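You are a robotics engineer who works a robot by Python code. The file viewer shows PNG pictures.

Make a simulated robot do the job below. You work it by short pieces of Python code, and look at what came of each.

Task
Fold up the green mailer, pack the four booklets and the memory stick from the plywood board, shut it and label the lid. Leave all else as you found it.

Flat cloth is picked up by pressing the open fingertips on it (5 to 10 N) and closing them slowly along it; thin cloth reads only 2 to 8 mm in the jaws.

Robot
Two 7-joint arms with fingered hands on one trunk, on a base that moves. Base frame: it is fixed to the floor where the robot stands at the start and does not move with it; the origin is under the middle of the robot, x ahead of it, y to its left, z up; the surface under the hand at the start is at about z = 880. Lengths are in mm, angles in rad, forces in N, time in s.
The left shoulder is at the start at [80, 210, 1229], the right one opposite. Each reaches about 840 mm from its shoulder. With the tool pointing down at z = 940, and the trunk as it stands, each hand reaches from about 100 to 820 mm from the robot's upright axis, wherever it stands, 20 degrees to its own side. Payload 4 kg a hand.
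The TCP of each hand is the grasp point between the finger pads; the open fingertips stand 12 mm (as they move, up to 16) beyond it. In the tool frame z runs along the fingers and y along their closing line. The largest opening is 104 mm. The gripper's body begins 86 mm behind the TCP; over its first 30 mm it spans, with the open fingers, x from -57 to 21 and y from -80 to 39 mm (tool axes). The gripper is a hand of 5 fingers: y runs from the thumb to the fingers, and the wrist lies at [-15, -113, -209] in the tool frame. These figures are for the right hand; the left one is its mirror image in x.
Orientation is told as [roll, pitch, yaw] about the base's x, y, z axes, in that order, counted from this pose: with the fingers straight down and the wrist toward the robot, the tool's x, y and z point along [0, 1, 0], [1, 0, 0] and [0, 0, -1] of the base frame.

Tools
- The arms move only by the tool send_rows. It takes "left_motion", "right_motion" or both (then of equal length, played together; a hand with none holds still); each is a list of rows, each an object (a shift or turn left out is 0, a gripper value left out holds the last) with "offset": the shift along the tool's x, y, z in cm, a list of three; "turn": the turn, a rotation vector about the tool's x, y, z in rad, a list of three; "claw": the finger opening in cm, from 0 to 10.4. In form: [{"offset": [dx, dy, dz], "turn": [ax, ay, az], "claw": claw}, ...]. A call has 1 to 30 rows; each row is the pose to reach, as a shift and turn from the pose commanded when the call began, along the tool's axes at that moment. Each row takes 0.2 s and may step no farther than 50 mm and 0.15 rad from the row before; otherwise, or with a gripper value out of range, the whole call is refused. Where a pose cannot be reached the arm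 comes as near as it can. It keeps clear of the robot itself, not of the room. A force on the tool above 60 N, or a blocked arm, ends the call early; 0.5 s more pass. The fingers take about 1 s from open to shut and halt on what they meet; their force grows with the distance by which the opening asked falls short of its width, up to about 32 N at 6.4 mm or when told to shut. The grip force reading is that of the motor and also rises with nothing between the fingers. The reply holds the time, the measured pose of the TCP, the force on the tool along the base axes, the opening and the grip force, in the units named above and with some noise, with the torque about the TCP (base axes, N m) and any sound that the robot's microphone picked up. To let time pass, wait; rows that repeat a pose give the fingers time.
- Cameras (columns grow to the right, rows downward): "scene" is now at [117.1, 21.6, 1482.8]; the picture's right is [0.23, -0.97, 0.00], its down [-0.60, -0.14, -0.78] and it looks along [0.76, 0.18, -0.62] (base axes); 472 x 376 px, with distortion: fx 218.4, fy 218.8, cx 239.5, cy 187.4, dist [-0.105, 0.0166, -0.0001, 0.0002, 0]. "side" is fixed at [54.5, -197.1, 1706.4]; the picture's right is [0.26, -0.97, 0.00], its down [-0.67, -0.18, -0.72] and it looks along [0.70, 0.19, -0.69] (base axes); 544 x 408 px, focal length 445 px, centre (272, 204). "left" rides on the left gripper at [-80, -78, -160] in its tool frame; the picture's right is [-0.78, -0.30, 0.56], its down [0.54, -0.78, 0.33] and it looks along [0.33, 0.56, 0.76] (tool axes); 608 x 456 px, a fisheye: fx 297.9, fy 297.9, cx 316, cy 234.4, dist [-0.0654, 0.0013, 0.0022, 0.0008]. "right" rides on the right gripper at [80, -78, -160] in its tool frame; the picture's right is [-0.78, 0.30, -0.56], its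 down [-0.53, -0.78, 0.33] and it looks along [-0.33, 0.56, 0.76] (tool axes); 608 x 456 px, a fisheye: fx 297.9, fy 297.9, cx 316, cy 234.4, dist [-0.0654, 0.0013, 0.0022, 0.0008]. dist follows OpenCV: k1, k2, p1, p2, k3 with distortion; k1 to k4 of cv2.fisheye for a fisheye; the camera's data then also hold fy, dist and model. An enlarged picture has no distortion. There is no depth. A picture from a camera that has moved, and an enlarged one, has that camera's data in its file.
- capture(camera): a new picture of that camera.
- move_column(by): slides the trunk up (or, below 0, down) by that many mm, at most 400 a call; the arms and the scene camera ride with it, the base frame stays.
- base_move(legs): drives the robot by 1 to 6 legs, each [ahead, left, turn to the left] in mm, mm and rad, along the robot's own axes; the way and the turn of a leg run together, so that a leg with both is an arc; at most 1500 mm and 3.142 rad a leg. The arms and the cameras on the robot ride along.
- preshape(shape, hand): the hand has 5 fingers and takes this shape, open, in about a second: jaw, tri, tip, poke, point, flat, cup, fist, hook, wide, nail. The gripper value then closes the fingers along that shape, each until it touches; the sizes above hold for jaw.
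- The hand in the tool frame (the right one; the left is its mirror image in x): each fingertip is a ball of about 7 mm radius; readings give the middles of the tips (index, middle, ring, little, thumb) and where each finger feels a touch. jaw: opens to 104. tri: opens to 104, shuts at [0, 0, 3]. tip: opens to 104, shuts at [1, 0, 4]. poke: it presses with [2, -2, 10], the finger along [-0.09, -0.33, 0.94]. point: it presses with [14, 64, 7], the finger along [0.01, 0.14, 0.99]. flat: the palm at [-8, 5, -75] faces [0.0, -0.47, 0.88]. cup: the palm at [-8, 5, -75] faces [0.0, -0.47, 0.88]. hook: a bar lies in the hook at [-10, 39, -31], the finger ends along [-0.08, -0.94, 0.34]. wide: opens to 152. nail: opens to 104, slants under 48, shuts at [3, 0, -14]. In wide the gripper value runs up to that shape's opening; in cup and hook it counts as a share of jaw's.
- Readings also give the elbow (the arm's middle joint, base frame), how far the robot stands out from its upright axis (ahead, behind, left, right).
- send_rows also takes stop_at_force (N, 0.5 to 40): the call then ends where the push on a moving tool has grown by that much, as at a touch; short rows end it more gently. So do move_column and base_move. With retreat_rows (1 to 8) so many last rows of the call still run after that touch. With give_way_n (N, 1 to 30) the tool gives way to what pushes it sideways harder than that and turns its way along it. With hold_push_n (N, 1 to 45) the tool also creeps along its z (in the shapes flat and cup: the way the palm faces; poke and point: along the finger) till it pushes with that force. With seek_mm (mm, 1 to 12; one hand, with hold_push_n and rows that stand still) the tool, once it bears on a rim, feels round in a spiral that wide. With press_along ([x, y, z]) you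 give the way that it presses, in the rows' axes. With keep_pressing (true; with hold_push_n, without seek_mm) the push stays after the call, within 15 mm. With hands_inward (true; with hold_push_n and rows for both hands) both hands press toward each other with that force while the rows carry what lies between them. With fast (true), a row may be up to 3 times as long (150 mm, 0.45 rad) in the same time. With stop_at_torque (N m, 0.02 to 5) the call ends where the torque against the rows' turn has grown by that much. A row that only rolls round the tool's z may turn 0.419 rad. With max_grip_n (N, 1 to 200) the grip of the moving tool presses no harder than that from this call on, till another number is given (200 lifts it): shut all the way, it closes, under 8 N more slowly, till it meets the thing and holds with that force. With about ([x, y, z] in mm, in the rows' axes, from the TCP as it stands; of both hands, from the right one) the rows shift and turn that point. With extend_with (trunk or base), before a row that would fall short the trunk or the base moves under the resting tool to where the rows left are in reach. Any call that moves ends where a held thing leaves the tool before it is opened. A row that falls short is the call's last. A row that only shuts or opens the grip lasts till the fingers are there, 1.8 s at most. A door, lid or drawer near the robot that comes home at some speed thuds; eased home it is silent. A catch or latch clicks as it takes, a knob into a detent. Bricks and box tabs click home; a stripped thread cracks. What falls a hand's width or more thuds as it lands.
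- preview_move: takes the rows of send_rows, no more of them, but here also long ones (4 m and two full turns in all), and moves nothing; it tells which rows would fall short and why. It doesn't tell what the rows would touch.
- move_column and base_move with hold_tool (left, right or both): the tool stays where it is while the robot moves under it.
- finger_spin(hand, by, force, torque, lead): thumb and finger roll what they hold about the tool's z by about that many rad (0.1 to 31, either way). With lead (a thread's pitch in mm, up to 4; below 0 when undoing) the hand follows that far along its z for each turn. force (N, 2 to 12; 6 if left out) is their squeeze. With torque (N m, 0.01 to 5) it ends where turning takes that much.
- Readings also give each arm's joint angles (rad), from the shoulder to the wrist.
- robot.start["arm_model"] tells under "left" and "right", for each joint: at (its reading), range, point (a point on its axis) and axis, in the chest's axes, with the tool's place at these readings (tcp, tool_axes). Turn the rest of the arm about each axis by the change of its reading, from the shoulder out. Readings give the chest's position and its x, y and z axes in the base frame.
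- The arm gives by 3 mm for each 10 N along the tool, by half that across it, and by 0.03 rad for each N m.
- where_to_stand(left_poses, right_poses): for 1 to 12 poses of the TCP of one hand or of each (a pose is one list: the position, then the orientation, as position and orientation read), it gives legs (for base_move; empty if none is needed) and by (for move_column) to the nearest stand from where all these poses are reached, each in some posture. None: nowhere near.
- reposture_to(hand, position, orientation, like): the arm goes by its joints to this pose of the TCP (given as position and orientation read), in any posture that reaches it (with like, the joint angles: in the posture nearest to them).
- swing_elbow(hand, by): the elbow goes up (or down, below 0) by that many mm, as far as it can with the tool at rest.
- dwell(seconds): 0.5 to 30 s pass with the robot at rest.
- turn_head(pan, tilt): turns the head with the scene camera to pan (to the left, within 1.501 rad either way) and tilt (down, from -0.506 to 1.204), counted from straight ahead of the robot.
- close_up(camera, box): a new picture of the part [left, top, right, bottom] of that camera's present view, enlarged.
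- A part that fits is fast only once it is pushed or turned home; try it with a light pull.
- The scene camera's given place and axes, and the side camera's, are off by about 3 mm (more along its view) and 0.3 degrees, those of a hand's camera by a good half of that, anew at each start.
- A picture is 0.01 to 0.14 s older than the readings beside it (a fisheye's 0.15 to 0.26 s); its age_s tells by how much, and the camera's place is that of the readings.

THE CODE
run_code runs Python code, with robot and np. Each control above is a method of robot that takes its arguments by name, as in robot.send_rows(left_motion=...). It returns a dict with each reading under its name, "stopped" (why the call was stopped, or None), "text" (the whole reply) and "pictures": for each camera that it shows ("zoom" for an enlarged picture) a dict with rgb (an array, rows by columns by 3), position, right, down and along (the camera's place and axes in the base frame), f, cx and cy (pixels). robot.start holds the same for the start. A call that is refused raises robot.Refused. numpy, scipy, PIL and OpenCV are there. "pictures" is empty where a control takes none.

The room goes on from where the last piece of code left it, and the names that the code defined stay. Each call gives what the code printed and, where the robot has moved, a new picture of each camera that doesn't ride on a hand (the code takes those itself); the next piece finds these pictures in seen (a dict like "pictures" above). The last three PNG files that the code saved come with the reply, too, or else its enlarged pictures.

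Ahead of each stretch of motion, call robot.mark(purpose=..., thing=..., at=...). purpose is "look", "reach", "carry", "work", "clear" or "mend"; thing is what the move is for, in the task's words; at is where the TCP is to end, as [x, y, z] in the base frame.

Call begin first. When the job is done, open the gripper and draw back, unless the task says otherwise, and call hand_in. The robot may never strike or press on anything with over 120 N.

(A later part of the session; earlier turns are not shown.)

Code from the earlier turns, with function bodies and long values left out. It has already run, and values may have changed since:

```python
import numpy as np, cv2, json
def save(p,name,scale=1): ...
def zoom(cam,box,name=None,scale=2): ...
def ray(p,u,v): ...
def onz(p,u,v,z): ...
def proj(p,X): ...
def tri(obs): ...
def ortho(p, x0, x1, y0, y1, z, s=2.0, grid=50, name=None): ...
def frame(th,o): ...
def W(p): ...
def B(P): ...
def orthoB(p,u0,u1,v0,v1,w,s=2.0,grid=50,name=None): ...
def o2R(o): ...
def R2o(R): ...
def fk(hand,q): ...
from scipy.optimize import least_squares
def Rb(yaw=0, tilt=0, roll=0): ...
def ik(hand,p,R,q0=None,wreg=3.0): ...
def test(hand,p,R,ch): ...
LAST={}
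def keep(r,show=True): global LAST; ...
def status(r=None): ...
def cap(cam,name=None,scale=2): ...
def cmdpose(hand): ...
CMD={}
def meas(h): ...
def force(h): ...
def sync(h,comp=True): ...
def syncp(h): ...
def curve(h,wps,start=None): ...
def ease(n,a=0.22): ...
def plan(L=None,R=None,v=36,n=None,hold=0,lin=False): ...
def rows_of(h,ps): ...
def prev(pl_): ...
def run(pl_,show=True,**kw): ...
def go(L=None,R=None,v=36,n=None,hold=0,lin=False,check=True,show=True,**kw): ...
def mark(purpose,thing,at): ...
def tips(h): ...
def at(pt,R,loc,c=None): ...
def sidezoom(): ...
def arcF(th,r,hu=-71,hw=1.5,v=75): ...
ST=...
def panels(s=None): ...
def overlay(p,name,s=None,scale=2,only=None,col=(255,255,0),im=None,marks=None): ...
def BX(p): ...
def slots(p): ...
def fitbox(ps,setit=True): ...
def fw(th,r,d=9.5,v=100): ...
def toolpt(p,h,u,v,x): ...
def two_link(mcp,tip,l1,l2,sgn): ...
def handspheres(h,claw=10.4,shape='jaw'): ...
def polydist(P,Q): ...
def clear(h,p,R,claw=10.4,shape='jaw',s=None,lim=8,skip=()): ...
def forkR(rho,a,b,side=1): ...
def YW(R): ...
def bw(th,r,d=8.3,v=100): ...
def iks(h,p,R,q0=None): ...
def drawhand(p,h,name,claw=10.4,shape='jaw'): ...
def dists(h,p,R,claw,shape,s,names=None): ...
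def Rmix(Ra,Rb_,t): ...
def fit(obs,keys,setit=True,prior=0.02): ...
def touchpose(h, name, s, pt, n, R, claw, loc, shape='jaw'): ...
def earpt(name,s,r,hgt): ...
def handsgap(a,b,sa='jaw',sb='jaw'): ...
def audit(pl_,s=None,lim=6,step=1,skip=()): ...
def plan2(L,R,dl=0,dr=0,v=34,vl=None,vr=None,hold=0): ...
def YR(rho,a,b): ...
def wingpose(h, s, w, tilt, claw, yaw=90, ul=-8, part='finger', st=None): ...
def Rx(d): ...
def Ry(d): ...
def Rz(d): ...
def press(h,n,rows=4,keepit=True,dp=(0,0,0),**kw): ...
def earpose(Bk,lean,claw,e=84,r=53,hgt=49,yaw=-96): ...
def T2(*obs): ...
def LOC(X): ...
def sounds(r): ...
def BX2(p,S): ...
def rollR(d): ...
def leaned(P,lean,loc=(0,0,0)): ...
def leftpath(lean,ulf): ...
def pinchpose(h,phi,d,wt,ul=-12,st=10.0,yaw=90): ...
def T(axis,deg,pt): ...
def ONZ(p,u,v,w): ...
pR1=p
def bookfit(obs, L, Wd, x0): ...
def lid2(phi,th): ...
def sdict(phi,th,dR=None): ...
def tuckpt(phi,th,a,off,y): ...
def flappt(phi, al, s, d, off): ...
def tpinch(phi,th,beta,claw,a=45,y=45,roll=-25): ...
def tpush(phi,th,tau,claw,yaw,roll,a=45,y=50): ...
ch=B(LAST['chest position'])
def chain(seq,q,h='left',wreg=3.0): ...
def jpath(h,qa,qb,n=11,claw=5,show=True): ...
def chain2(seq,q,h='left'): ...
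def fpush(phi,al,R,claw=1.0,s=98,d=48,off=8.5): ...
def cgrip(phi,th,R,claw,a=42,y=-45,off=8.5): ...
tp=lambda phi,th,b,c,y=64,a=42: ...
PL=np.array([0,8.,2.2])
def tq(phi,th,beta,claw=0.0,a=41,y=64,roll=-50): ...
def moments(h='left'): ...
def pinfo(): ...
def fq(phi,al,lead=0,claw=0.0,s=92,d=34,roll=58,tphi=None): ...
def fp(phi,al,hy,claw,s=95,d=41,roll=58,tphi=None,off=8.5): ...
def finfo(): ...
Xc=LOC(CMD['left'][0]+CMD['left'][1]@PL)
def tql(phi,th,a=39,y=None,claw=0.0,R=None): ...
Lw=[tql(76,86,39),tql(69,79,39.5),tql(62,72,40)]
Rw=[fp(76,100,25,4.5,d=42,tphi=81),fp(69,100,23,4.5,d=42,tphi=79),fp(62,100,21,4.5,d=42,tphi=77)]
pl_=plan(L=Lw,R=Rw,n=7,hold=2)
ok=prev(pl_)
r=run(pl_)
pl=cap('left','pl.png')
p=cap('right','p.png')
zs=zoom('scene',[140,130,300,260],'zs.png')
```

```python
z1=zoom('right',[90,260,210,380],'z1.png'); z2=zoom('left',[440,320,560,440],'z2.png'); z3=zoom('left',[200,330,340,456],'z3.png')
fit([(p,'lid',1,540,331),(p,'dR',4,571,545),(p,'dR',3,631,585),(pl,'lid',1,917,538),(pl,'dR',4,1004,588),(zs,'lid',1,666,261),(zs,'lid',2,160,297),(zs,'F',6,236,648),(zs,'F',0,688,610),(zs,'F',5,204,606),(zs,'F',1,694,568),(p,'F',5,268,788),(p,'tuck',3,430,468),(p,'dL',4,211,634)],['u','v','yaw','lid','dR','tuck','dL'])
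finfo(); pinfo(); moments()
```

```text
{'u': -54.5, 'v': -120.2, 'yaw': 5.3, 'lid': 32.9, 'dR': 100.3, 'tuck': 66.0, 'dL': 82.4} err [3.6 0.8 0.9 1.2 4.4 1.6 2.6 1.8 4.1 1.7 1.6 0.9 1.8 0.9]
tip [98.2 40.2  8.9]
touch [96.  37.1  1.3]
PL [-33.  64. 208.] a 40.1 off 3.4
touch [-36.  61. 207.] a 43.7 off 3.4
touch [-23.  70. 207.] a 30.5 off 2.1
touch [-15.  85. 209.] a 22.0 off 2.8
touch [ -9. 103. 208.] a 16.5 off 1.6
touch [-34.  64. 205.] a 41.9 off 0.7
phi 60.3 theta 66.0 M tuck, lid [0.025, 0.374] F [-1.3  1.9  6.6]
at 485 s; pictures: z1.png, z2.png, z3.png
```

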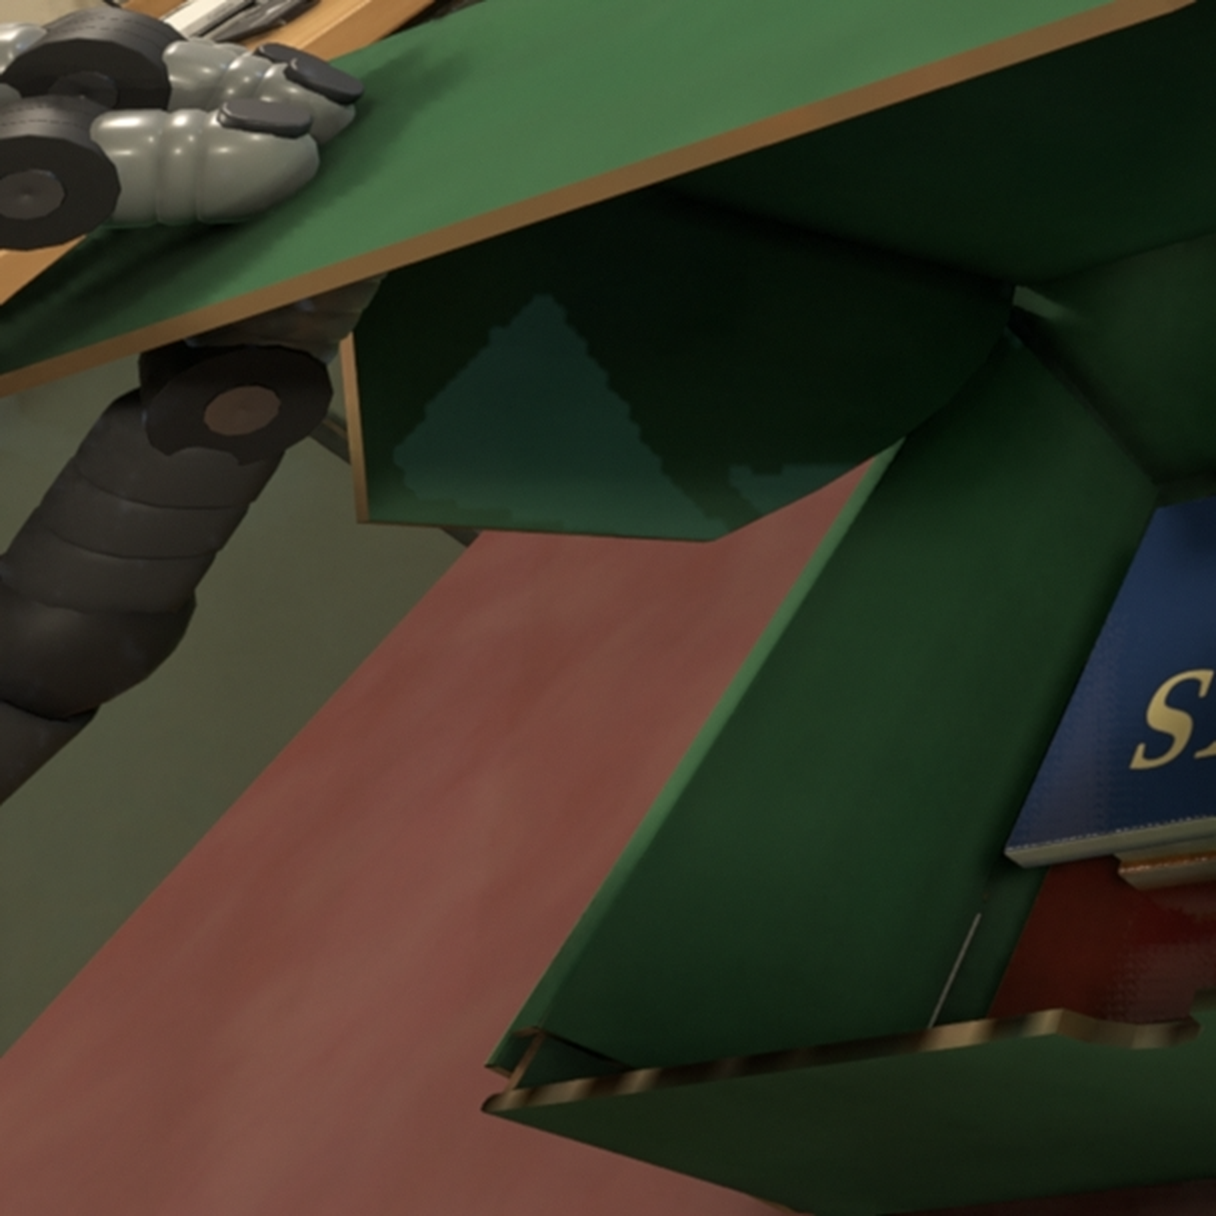

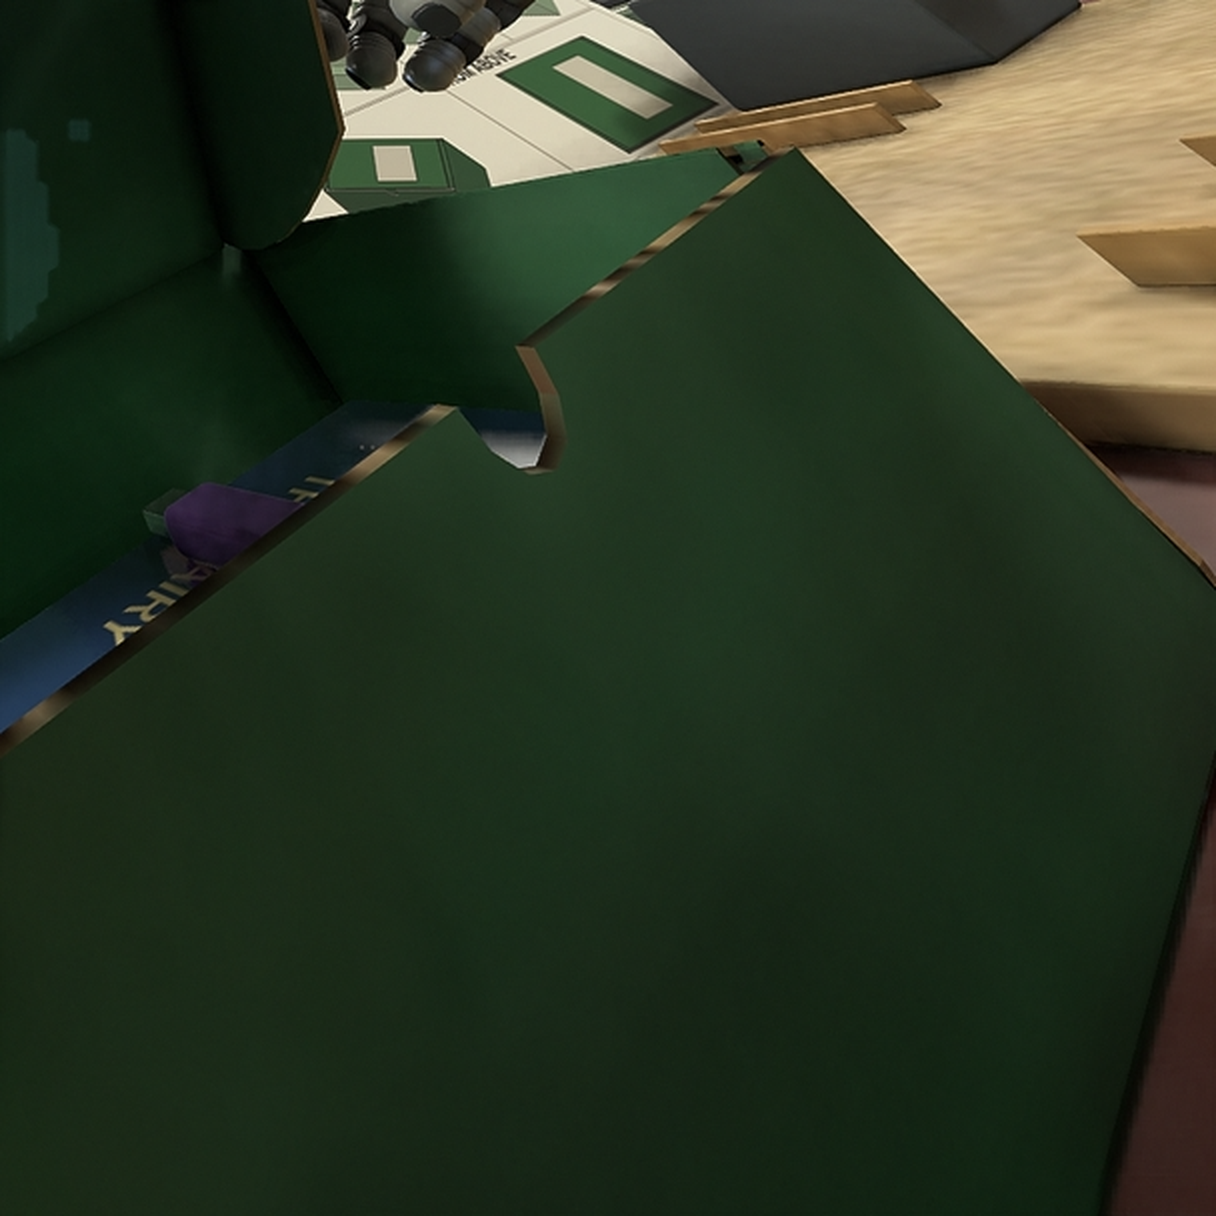

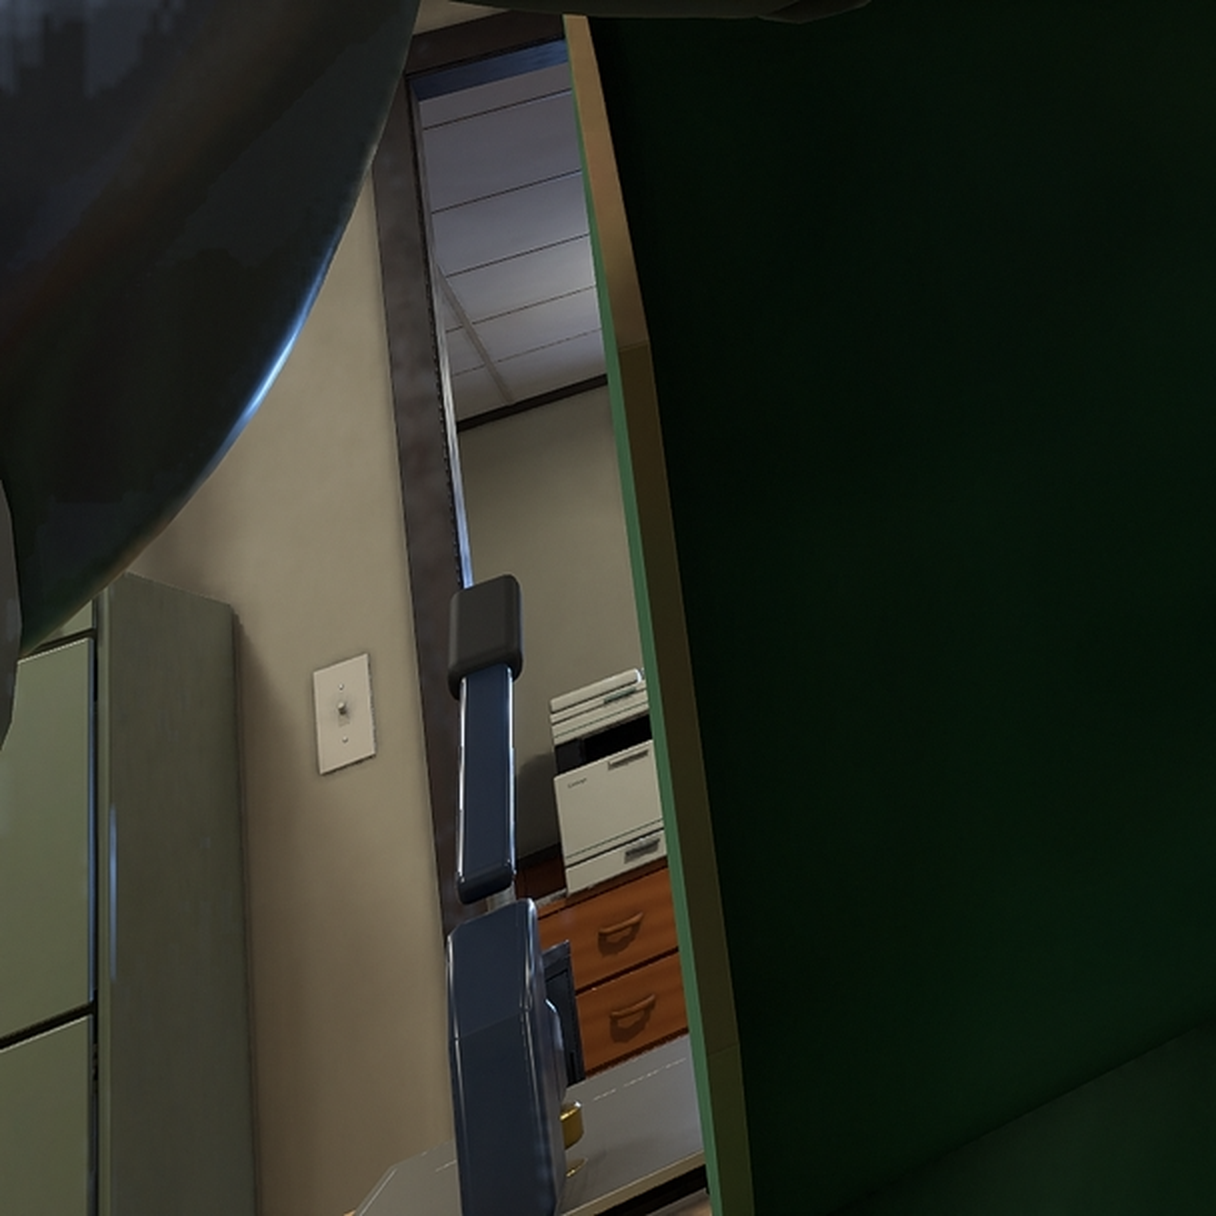

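```python
ST.update(dL=88,dR=92); yw=ST['yaw']
RL0=CMD['left'][1]
RLn=lambda t: Rz(yw)@Ry(-t)@Rz(-yw)@RL0
Lw=[tql(54,68,40,R=RLn(2)),tql(47,64,40,R=RLn(4)),tql(40,60,40,R=RLn(6))]
Rblk=Rb(yw+22,0,55)
def blk(x=91,y=-92,w=52,claw=9.0): return (BX((x,y,w))-Rblk@np.array([6,7+claw*5,4]),Rblk,claw)
Rw=[fp(54,98,20,4.5,d=42,tphi=77),fp(48,94,16,5,d=36,tphi=79,off=10),(BX((-25,-150,112)),Rmix(fp(48,94,16,5,tphi=79)[1],Rblk,0.3),6.0)]
pl_=plan(L=Lw,R=Rw,n=8,hold=1)
qL=np.array(LAST['left_joint angles'])
for i,(a_,b_) in enumerate(zip(pl_['left'],pl_['right'])):
    X=LOC(a_[0]+a_[1]@PL)
    f=least_squares(lambda z:(lid2(*z)[3]+40*lid2(*z)[4]-X[[0,2]]),[50,60]).x
    qL,e,_=ik('left',a_[0]-ch,a_[1],qL)
    print(np.round(f),np.round(LOC(b_[0])),clear('right',*b_,s=sdict(*f,92),lim=10),'|',clear('left',a_[0],a_[1],.3,s=sdict(*f,92),lim=14,skip=('tuck',)),np.round(qL,2).tolist(),np.round(fk('left',qL)[2][5]+ch))
print(prev(pl_))
for b_ in (blk(),blk(x=100,y=-110),blk(x=104,y=-150,w=70)): print(np.round(LOC(b_[0])),clear('right',*b_,s=sdict(40,60,90),lim=16))
```

```text
[60. 71.] [ -33. -108.  123.] iT:dR=-5 i3:dR=-4 mT:dR=4 m3:dR=4 | lT:lid=9 l3:lid=10 lT:dL=11 l3:dL=11 rT:lid=13 r3:lid=13 [-0.39, -0.41, 0.53, 1.6, 2.63, -1.31, -2.23] [-234.   99.   79.]
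[57. 70.] [ -37. -111.  115.] iT:dR=-3 i3:dR=-2 mT:dR=6 m3:dR=6 | lT:lid=9 l3:lid=10 lT:dL=11 l3:dL=11 rT:lid=13 r3:lid=13 [-0.39, -0.42, 0.52, 1.58, 2.64, -1.34, -2.26] [-239.   98.   72.]
[54. 68.] [ -39. -115.  112.] iT:dR=1 i3:dR=1 mT:dR=9 m3:dR=9 | lT:lid=10 l3:lid=10 lT:dL=11 l3:dL=11 rT:lid=13 r3:lid=13 [-0.38, -0.42, 0.5, 1.56, 2.65, -1.37, -2.29] [-244.   98.   64.]
[51. 66.] [ -39. -121.  112.] iT:dR=5 i3:dR=5 | lT:lid=10 l3:lid=10 lT:dL=11 l3:dL=11 rT:lid=13 r3:lid=13 [-0.37, -0.43, 0.49, 1.53, 2.66, -1.41, -2.32] [-249.   97.   56.]
[48. 64.] [ -37. -128.  112.]  | lT:lid=10 l3:lid=10 lT:dL=11 l3:dL=12 rT:lid=13 r3:lid=13 [-0.37, -0.43, 0.48, 1.51, 2.66, -1.45, -2.36] [-253.   97.   47.]
[44. 62.] [ -33. -137.  112.]  | lT:lid=10 l3:lid=10 lT:dL=12 l3:dL=12 rT:lid=13 r3:lid=13 [-0.37, -0.43, 0.47, 1.47, 2.66, -1.49, -2.38] [-257.   96.   38.]
[41. 61.] [ -28. -145.  112.]  | lT:lid=10 l3:lid=10 lT:dL=12 l3:dL=12 rT:lid=13 r3:lid=13 [-0.36, -0.43, 0.47, 1.44, 2.67, -1.52, -2.41] [-260.   96.   30.]
[40. 60.] [ -25. -150.  112.]  | lT:lid=10 l3:lid=10 lT:dL=12 l3:dL=13 rT:lid=13 r3:lid=13 [-0.36, -0.43, 0.47, 1.43, 2.67, -1.54, -2.42] [-261.   96.   26.]
[40. 60.] [ -25. -150.  112.]  | lT:lid=10 l3:lid=10 lT:dL=12 l3:dL=13 rT:lid=13 r3:lid=13 [-0.36, -0.43, 0.47, 1.43, 2.67, -1.54, -2.42] [-261.   96.   26.]
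preview: every row is in reach
True
[  45. -118.   49.] iT:B=1 i3:B=1 t2:sR=5 tT:sR=5 mT:B=5 i2:B=5 m3:B=6 i2:eBR=7 t2:eFR=7
[  54. -136.   49.] iT:B=10 i3:B=10 iT:eBR=12 i3:eBR=12 mT:B=14 mT:eBR=14 i2:B=14 m3:B=15 m3:eBR=15
[  58. -176.   67.]
at 485 s; pictures: scene, side
```

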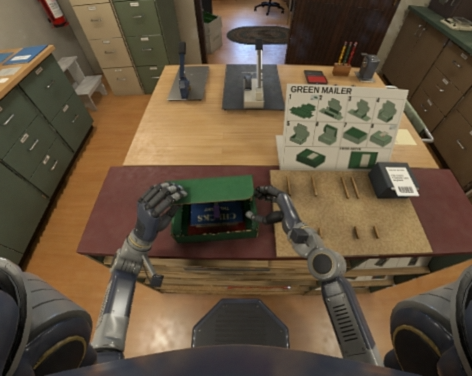

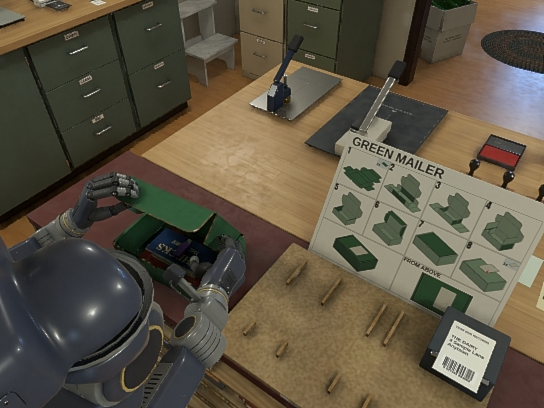

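```python
Rblk=Rb(yw+26,0,55)
r=run(plan(L=Lw,R=Rw,n=8),show=False)
pl_=plan(R=[blk(x=85,y=-165,w=80,claw=9.0),blk(x=99,y=-118,w=58,claw=10),blk(x=93,y=-92,w=52,claw=10)],v=30,hold=2)
for b_ in pl_['right']: print(np.round(LOC(b_[0])),clear('right',*b_,s=sdict(40,60,90),lim=12))
ok=prev(pl_); assert ok
mark('reach',"mailer's back wall (to steady it)",pl_['right'][-1][0])
r=run(pl_); print(r['left_moment'])
pl=cap('left','pl.png'); p=cap('right','p.png'); zs=zoom('scene',[140,130,300,260],'zs.png')
```

```text
[ -18. -158.  111.] 
[  -6. -170.  109.] 
[   9. -182.  104.] 
[  21. -189.   98.] 
[  31. -192.   90.] 
[  39. -194.   82.] 
[  44. -187.   71.] 
[  50. -155.   57.] iT:B=8 i3:B=8 iT:eBR=9 i3:eBR=9 iT:sR=10 i3:sR=11
[  49. -134.   51.] iT:B=7 i3:B=7 i2:B=9 i2:eBR=9 i3:eBR=10 mT:B=12 m3:B=12
[  45. -123.   49.] iT:B=3 i3:B=3 i2:B=5 i1:B=5 i2:eBR=5 i2:lid=7 i1:eBR=7 i2:dR=8 mT:B=8
[  45. -123.   49.] iT:B=3 i3:B=3 i2:B=5 i1:B=5 i2:eBR=5 i2:lid=7 i1:eBR=7 i2:dR=8 mT:B=8
[  45. -123.   49.] iT:B=3 i3:B=3 i2:B=5 i1:B=5 i2:eBR=5 i2:lid=7 i1:eBR=7 i2:dR=8 mT:B=8
preview: every row is in reach
t=490.5 stopped=None
 L p=[-134.4  -61.1  154.1] rpy=[ 129.1  -83.3 -172.8] F=[-4.1  1.1  4.4] w=6.9 g=22.2 q=[-0.27, -0.42, 0.42, 1.44, 2.62, -1.56, -2.4] elb=[-529.   40.  156.]
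 R p=[   3.  -239.3   51.1] rpy=[55.2  0.2 30.9] F=[ 3.3 -0.1  0.8] w=93.6 g=0.0 q=[-0.3, 0.44, 0.65, 1.2, 0.84, -1.64, -0.45] elb=[-291. -365.  146.]
  * left_mean force: [-3.26, 1.63, 3.95]
  * left_touch: [[-7.2, 7.7, 2.1], [12.6, 7.4, 3.0], [27.2, 6.8, -1.7], [42.8, 6.7, -13.1], [0.2, 5.4, 0.6]]
  * right_mean force: [2.89, -1.68, -0.19]
  * right_touch: [[9.1, 47.1, -18.2], None, None, None, None]
  * right joints allow a turn about the tool's z of: [1.745, -1.047]
[0.2, -0.3, -0.04]
at 494 s; pictures: scene, side, pl.png, p.png, zs.png
```

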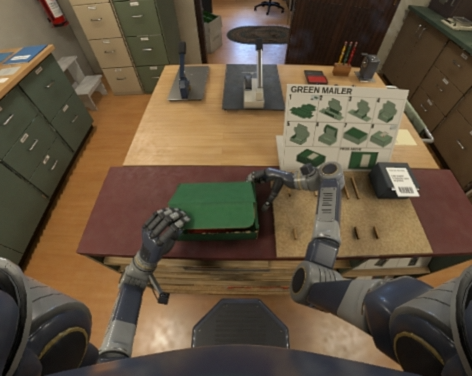

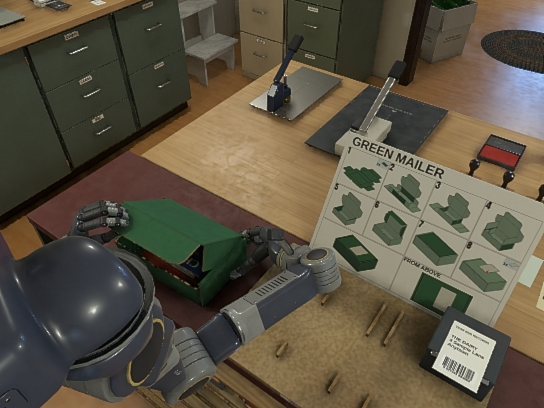

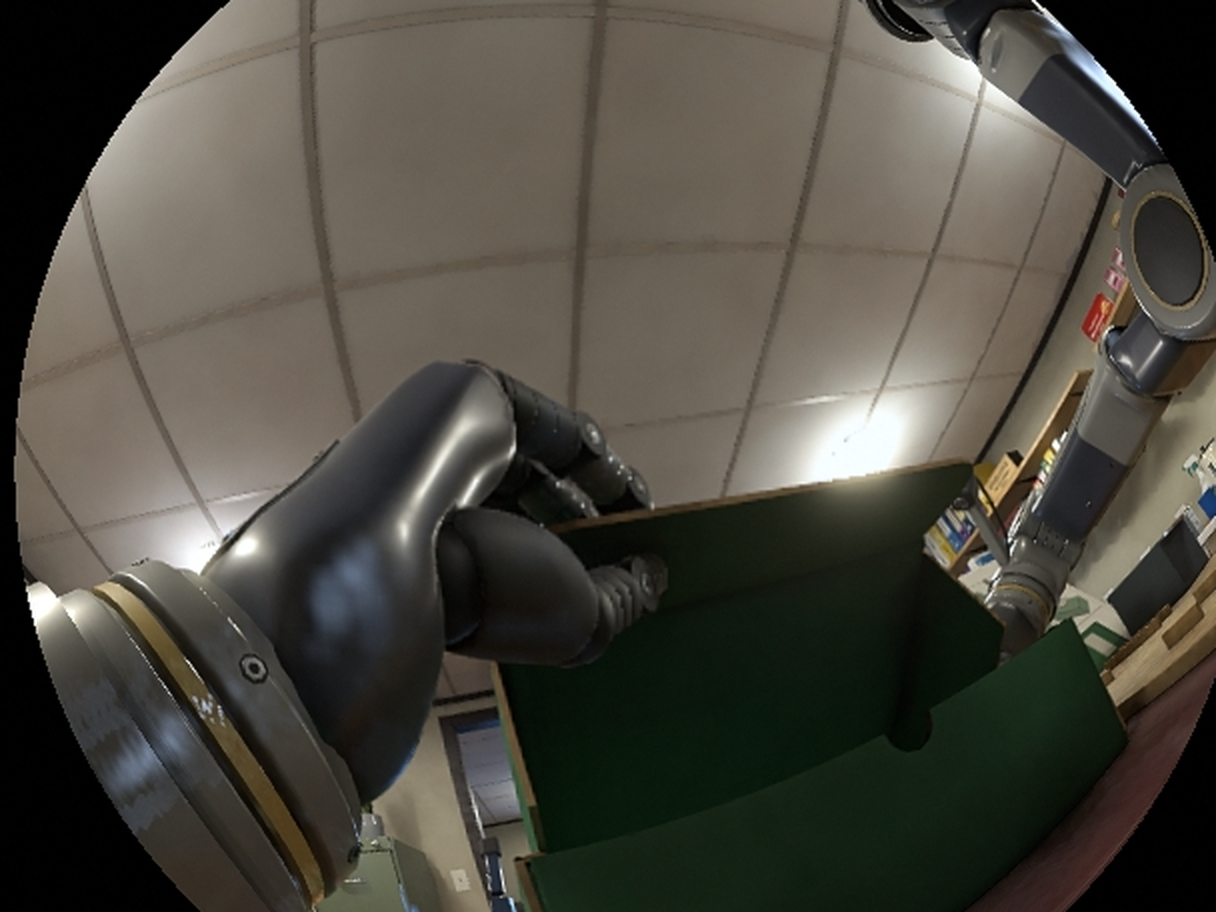

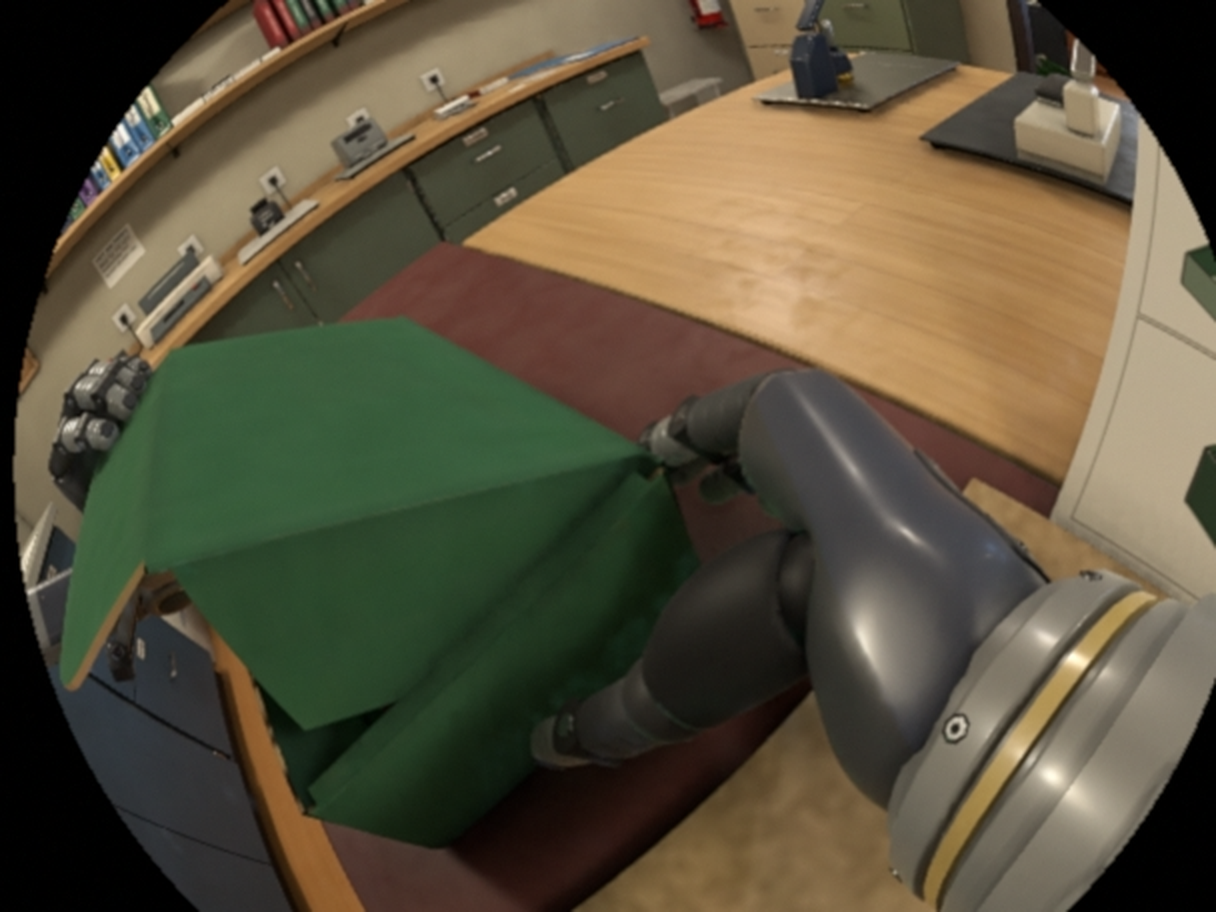

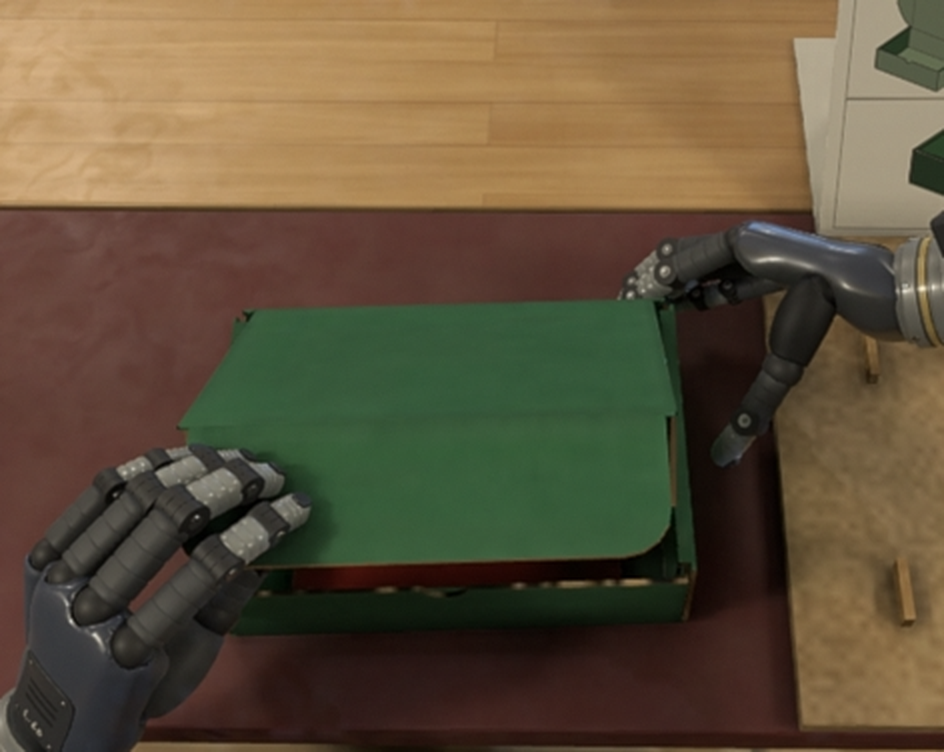

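```python
ST.update(lid=52,tuck=58,yaw=2)
fit([(p,'lid',1,148,572),(p,'lid',2,170,351),(p,'dR',4,305,728),(p,'F',0,443,847),(p,'F',1,305,810),(p,'B',2,405,318),(pl,'F',1,1073,619),(pl,'F',0,1127,738),(pl,'F',5,522,860),(pl,'dR',4,1003,628),(zs,'lid',1,676,416),(zs,'lid',2,179,428),(zs,'F',0,688,620),(zs,'F',1,693,579),(zs,'B',2,238,319),(pl,'tuck',3,945,462),(zs,'tuck',3,630,556)],['u','v','yaw','lid','tuck','F','Bk'])
pinfo(); moments(); overlay(zs,'a.png'); overlay(p,'b.png');
```

```text
{'u': -51.3, 'v': -121.5, 'yaw': 2.3, 'lid': 56.8, 'tuck': 35.0, 'F': 86.4, 'Bk': 87.7} err [1.1 0.7 3.5 1.2 2.4 4.7 2.1 4.6 4.3 3.2 2.2 2.1 5.8 3.4 2.7 8.5 4.4]
PL [-80.  62. 162.] a 37.6 off -2.5
touch [-85.  57. 161.] a 42.7 off -3.5
touch [-70.  70. 163.] a 28.0 off -1.9
touch [-63.  84. 163.] a 20.7 off -1.4
touch [-60. 103. 164.] a 17.4 off -0.9
touch [-81.  63. 160.] a 38.2 off -5.2
phi 35.6 theta 35.0 M tuck, lid [-0.032, 0.139] F [-3.6  0.3  4. ]
at 494 s; pictures: a.png, b.png
```

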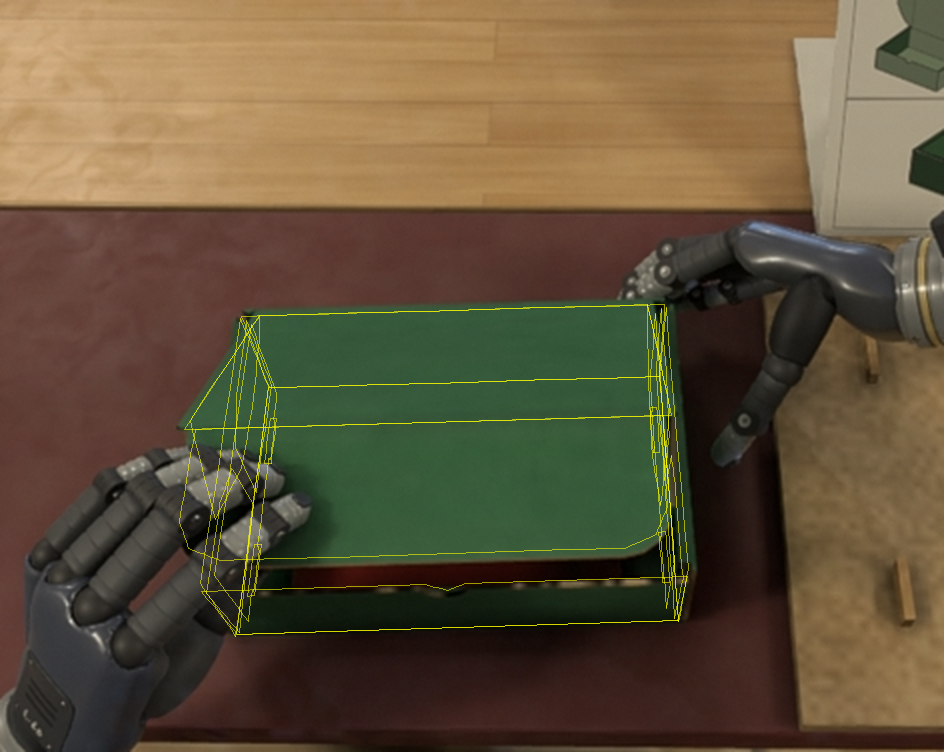

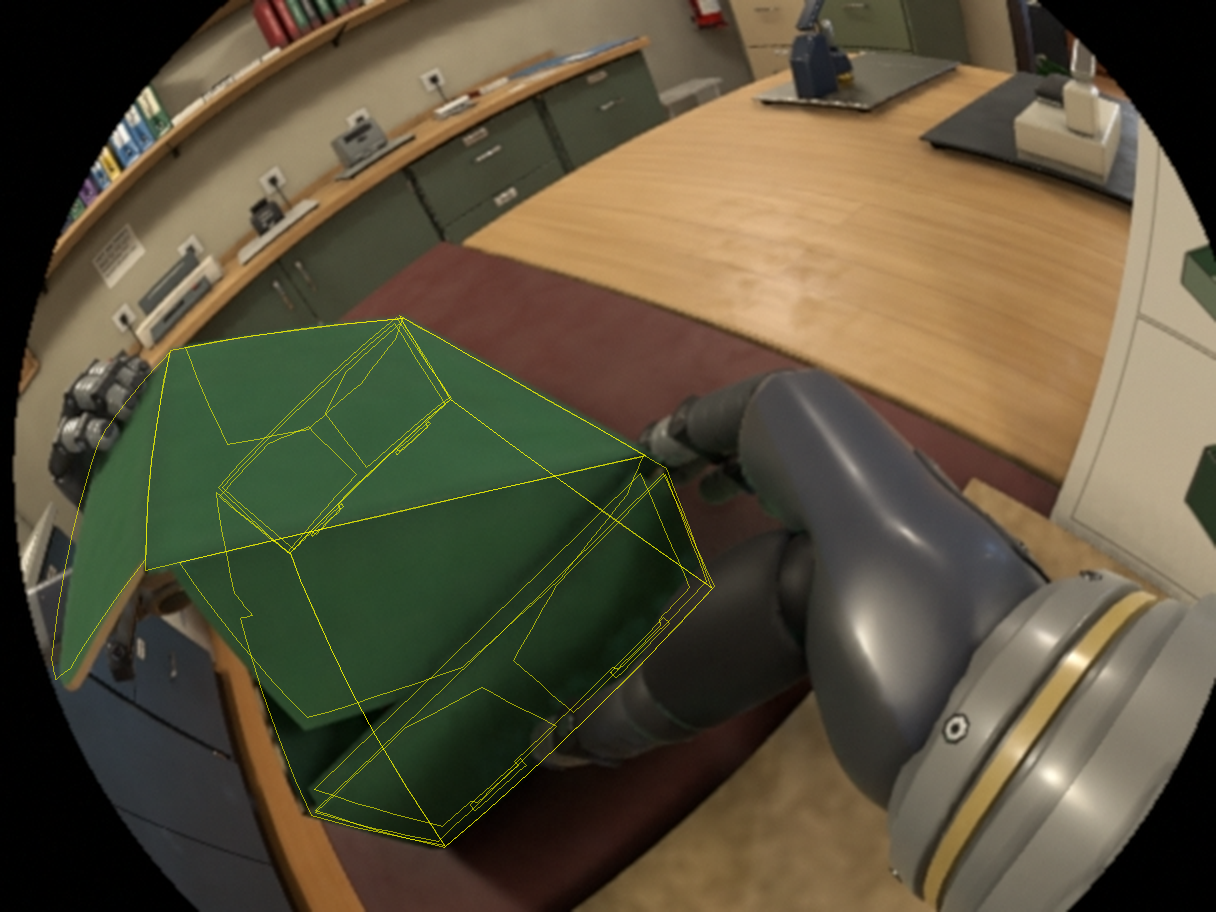

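```python
yw=ST['yaw']; P0,RL1=CMD['left']; print(LOC(P0))
Rg=Rb(yw-15,20,-8)
Lw=[(BX((-112,62,153)),Rmix(RL1,Rg,0.04),4.2),(BX((-150,56,165)),Rmix(RL1,Rg,0.25),4.6),(BX((-146,25,215)),Rmix(RL1,Rg,0.6),5.2),(BX((-95,-20,262)),Rmix(RL1,Rg,0.92),5.6)]
pl_=plan(L=Lw,v=26); pl_['left']=[(P0,RL1,4.2)]*2+pl_['left']
qL=np.array(LAST['left_joint angles'])
for a_ in pl_['left']:
    qL,e,_=ik('left',a_[0]-ch,a_[1],qL)
    print(np.round(LOC(a_[0])),np.round(qL,2).tolist(),clear('left',*a_,s=sdict(38,48,90),lim=8),'|',clear('left',*a_,s=sdict(60,48,90),lim=8))
print(prev(pl_))
```

```text
[-78.8  64.3 151.9]
[-79.  64. 152.] [-0.27, -0.41, 0.43, 1.43, 2.62, -1.56, -2.39] lT:tuck=8 | 
[-79.  64. 152.] [-0.27, -0.41, 0.43, 1.43, 2.62, -1.56, -2.39] lT:tuck=8 | 
[-87.  64. 152.] [-0.26, -0.44, 0.41, 1.45, 2.63, -1.55, -2.4] lT:tuck=-5 l3:tuck=-5 rT:tuck=-5 mT:tuck=-5 r3:tuck=-5 m3:tuck=-5 iT:tuck=-4 i3:tuck=-4 l2:tuck=8 | 
[-101.   63.  152.] [-0.25, -0.5, 0.39, 1.49, 2.64, -1.54, -2.41] lT:tuck=7 l3:tuck=7 rT:tuck=7 mT:tuck=7 r3:tuck=7 m3:tuck=7 | 
[-114.   62.  153.] [-0.22, -0.56, 0.36, 1.54, 2.64, -1.52, -2.42]  | 
[-128.   60.  155.] [-0.2, -0.65, 0.33, 1.62, 2.64, -1.47, -2.42]  | 
[-141.   59.  159.] [-0.17, -0.76, 0.3, 1.72, 2.62, -1.39, -2.41]  | 
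[-149.   57.  163.] [-0.14, -0.85, 0.28, 1.82, 2.6, -1.3, -2.39]  | 
[-150.   54.  168.] [-0.12, -0.92, 0.27, 1.91, 2.57, -1.19, -2.36]  | 
[-150.   50.  176.] [-0.11, -0.99, 0.25, 2.02, 2.54, -1.08, -2.33]  | 
[-149.   45.  185.] [-0.11, -1.06, 0.23, 2.12, 2.5, -0.96, -2.29]  | 
[-149.   39.  194.] [-0.11, -1.13, 0.2, 2.23, 2.45, -0.83, -2.25]  | 
[-147.   32.  204.] [0.09, -1.15, 0.16, 2.34, 2.16, -0.84, -2.02]  | 
[-146.   26.  214.] [0.59, -1.15, 0.09, 2.44, 1.74, -1.16, -1.73]  | 
[-143.   19.  223.] [0.79, -1.15, 0.01, 2.53, 1.51, -1.28, -1.59]  | 
[-136.   11.  232.] [-0.07, -1.15, -0.05, 2.57, 1.5, -0.36, -1.45]  | 
[-126.    2.  241.] [0.14, -1.12, -0.24, 2.57, 1.17, -0.44, -1.3]  | 
[-115.   -6.  249.] [0.46, -1.15, -0.55, 2.57, 0.76, -0.56, -1.2]  | 
[-106.  -12.  255.] [0.68, -1.15, -1.1, 2.57, -0.23, -0.67, -0.69]  | 
[-99. -17. 259.] [0.96, -1.15, -1.45, 2.57, -0.53, -1.02, -0.67]  | 
[-95. -20. 262.] [1.05, -1.15, -1.55, 2.57, -0.58, -1.13, -0.69]  | 
preview: left hand would fall short: row 14, 15, 16, 17, 18, 19, 20, 21 (row 14: the arm would meet the robot's body; short by 8.0 mm and 0.052 rad; the last pose is in reach with the trunk moved by 100.0 mm; with extend_with the robot looks for a place from which the rows are in reach)
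False
at 496 s; pictures: scene, side
```

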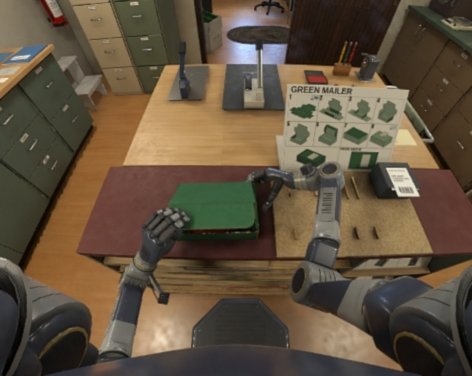

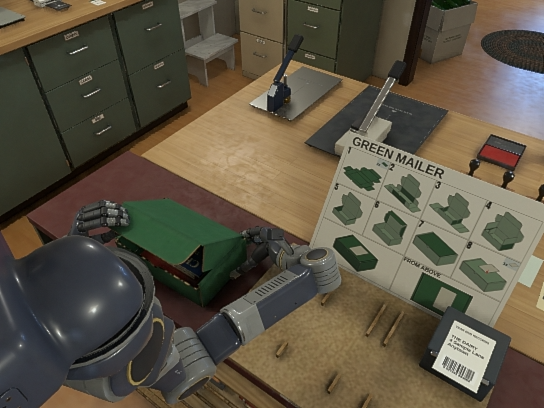

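```python
save(pR1,'a.png',2)
for q_ in ((245,140),(330,100),(385,40),(255,112),(420,15)): print(q_,ONZ(pR1,*q_,-880))
print(LAST['robot x, y, heading'],B([*LAST['robot x, y, heading'][:2],880]),LAST['stands out'])
for q_ in ((60,262),(130,215)): print(q_,ONZ(pR1,*q_,-880))
```

```text
(245, 140) [-951.9  325.5 -880. ]
(330, 100) [-897.   644.7 -880. ]
(385, 40) [-1047.1  1101.   -880. ]
(255, 112) [-1033.4   436.6  -880. ]
(420, 15) [-1113.3  1408.8  -880. ]
[233.7, 254.0, -0.366] [-474.2 -197.     0. ] [564.0, 270.0, 348.0, 310.0]
(60, 262) [-1069.8  -281.5  -880. ]
(130, 215) [-1006.1   -68.4  -880. ]
at 496 s; pictures: a.png
```

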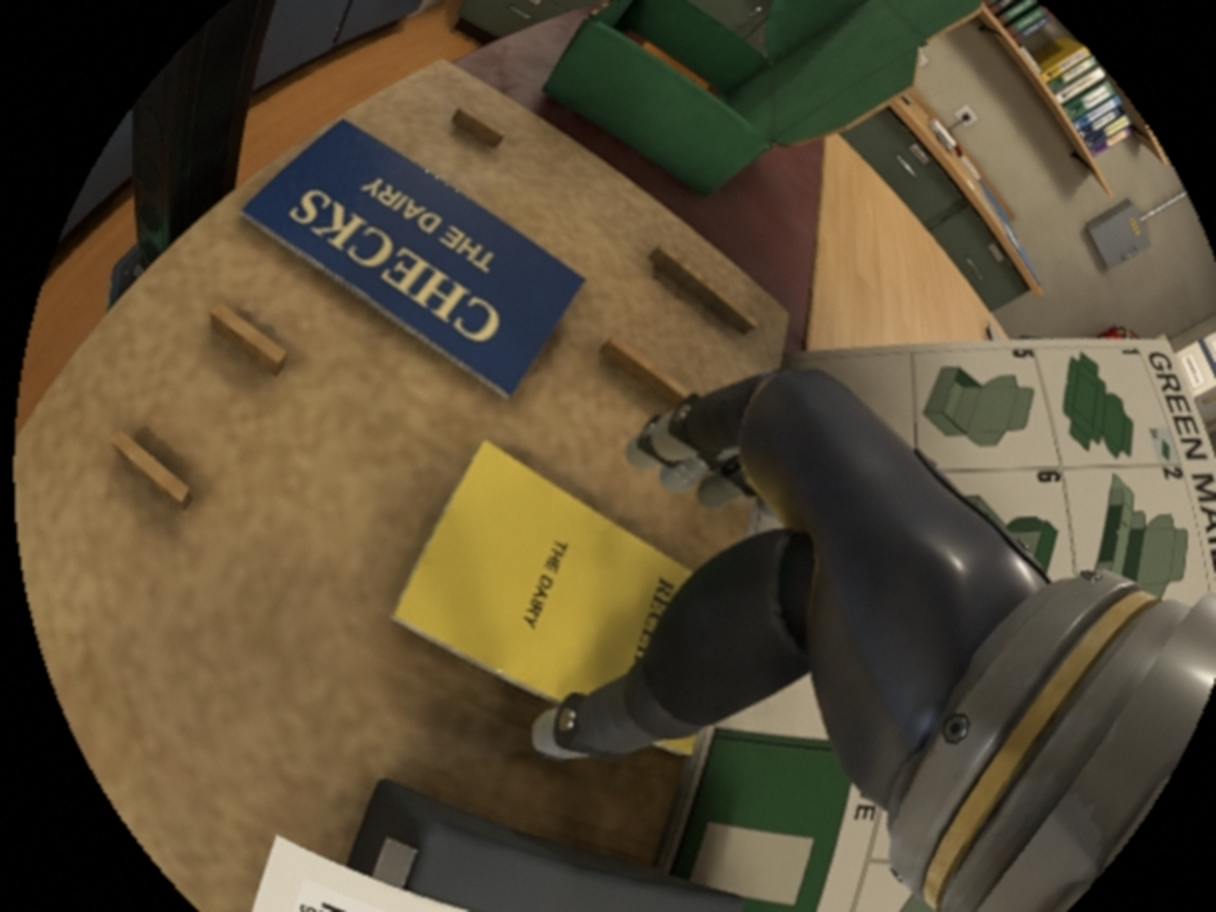

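```python
mark('clear',"mailer's tuck flap",P0+[-110,0,0])
r=run({'left':[(P0+[-2,0,-2],RL1,4.2)]*4})
print(r['left_fingertips'])
r=robot.base_move(legs=[[-110,0,0]],hold_tool='right'); keep(r); syncp('left'); syncp('right'); ch=B(LAST['chest position']); print(ch)
pl=cap('left','pl.png'); p=cap('right','p.png'); zs=zoom('scene',[150,110,310,240],'zs.png')
```

```text
t=498.0 stopped=None
 L p=[-136.3  -61.6  149.6] rpy=[ 130.7  -83.8 -174.4] F=[0.5 0.8 0.5] w=41.8 g=0.0 q=[-0.26, -0.42, 0.42, 1.43, 2.62, -1.57, -2.4] elb=[-533.   40.  154.]
 R p=[   1.2 -239.7   50.8] rpy=[55.2  0.1 31.1] F=[1.  0.5 1.1] w=94.2 g=0.2 q=[-0.3, 0.43, 0.65, 1.2, 0.84, -1.64, -0.45] elb=[-290. -364.  144.]
  * left_mean force: [-0.32, 0.55, 1.03]
  * left_touch: [[-5.9, 24.2, 4.4], None, None, None, None]
  * right_mean force: [1.52, -1.12, 0.22]
  * right_touch: [[9.0, 39.5, 9.3], None, None, None, None]
  * left joints allow a turn about the tool's z of: [1.222, -2.793]
[[-6.8, 31.2, 4.3], [10.3, 31.3, 3.8], [27.2, 29.9, -0.4], [42.0, 30.2, -11.4], [-0.6, -26.8, 2.8]]
t=500.9 stopped=None
 L p=[-245.   -63.   149.1] rpy=[ 130.7  -84.  -174.3] F=[-0.1 -0.3 -0.3] w=42.4 g=0.0 q=[-0.26, -0.42, 0.42, 1.43, 2.62, -1.57, -2.4] elb=[-641.   40.  158.]
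 R p=[   4.  -240.3   50.2] rpy=[55.2  0.1 31.1] F=[0.3 0.2 0.3] w=95.3 g=0.0 q=[-0.07, 0.84, 0.56, 0.55, 0.68, -1.48, -0.61] elb=[-290. -382.  211.]
[-580.  -199.   421.5]
at 501 s; pictures: scene, side, pl.png, p.png, zs.png
```

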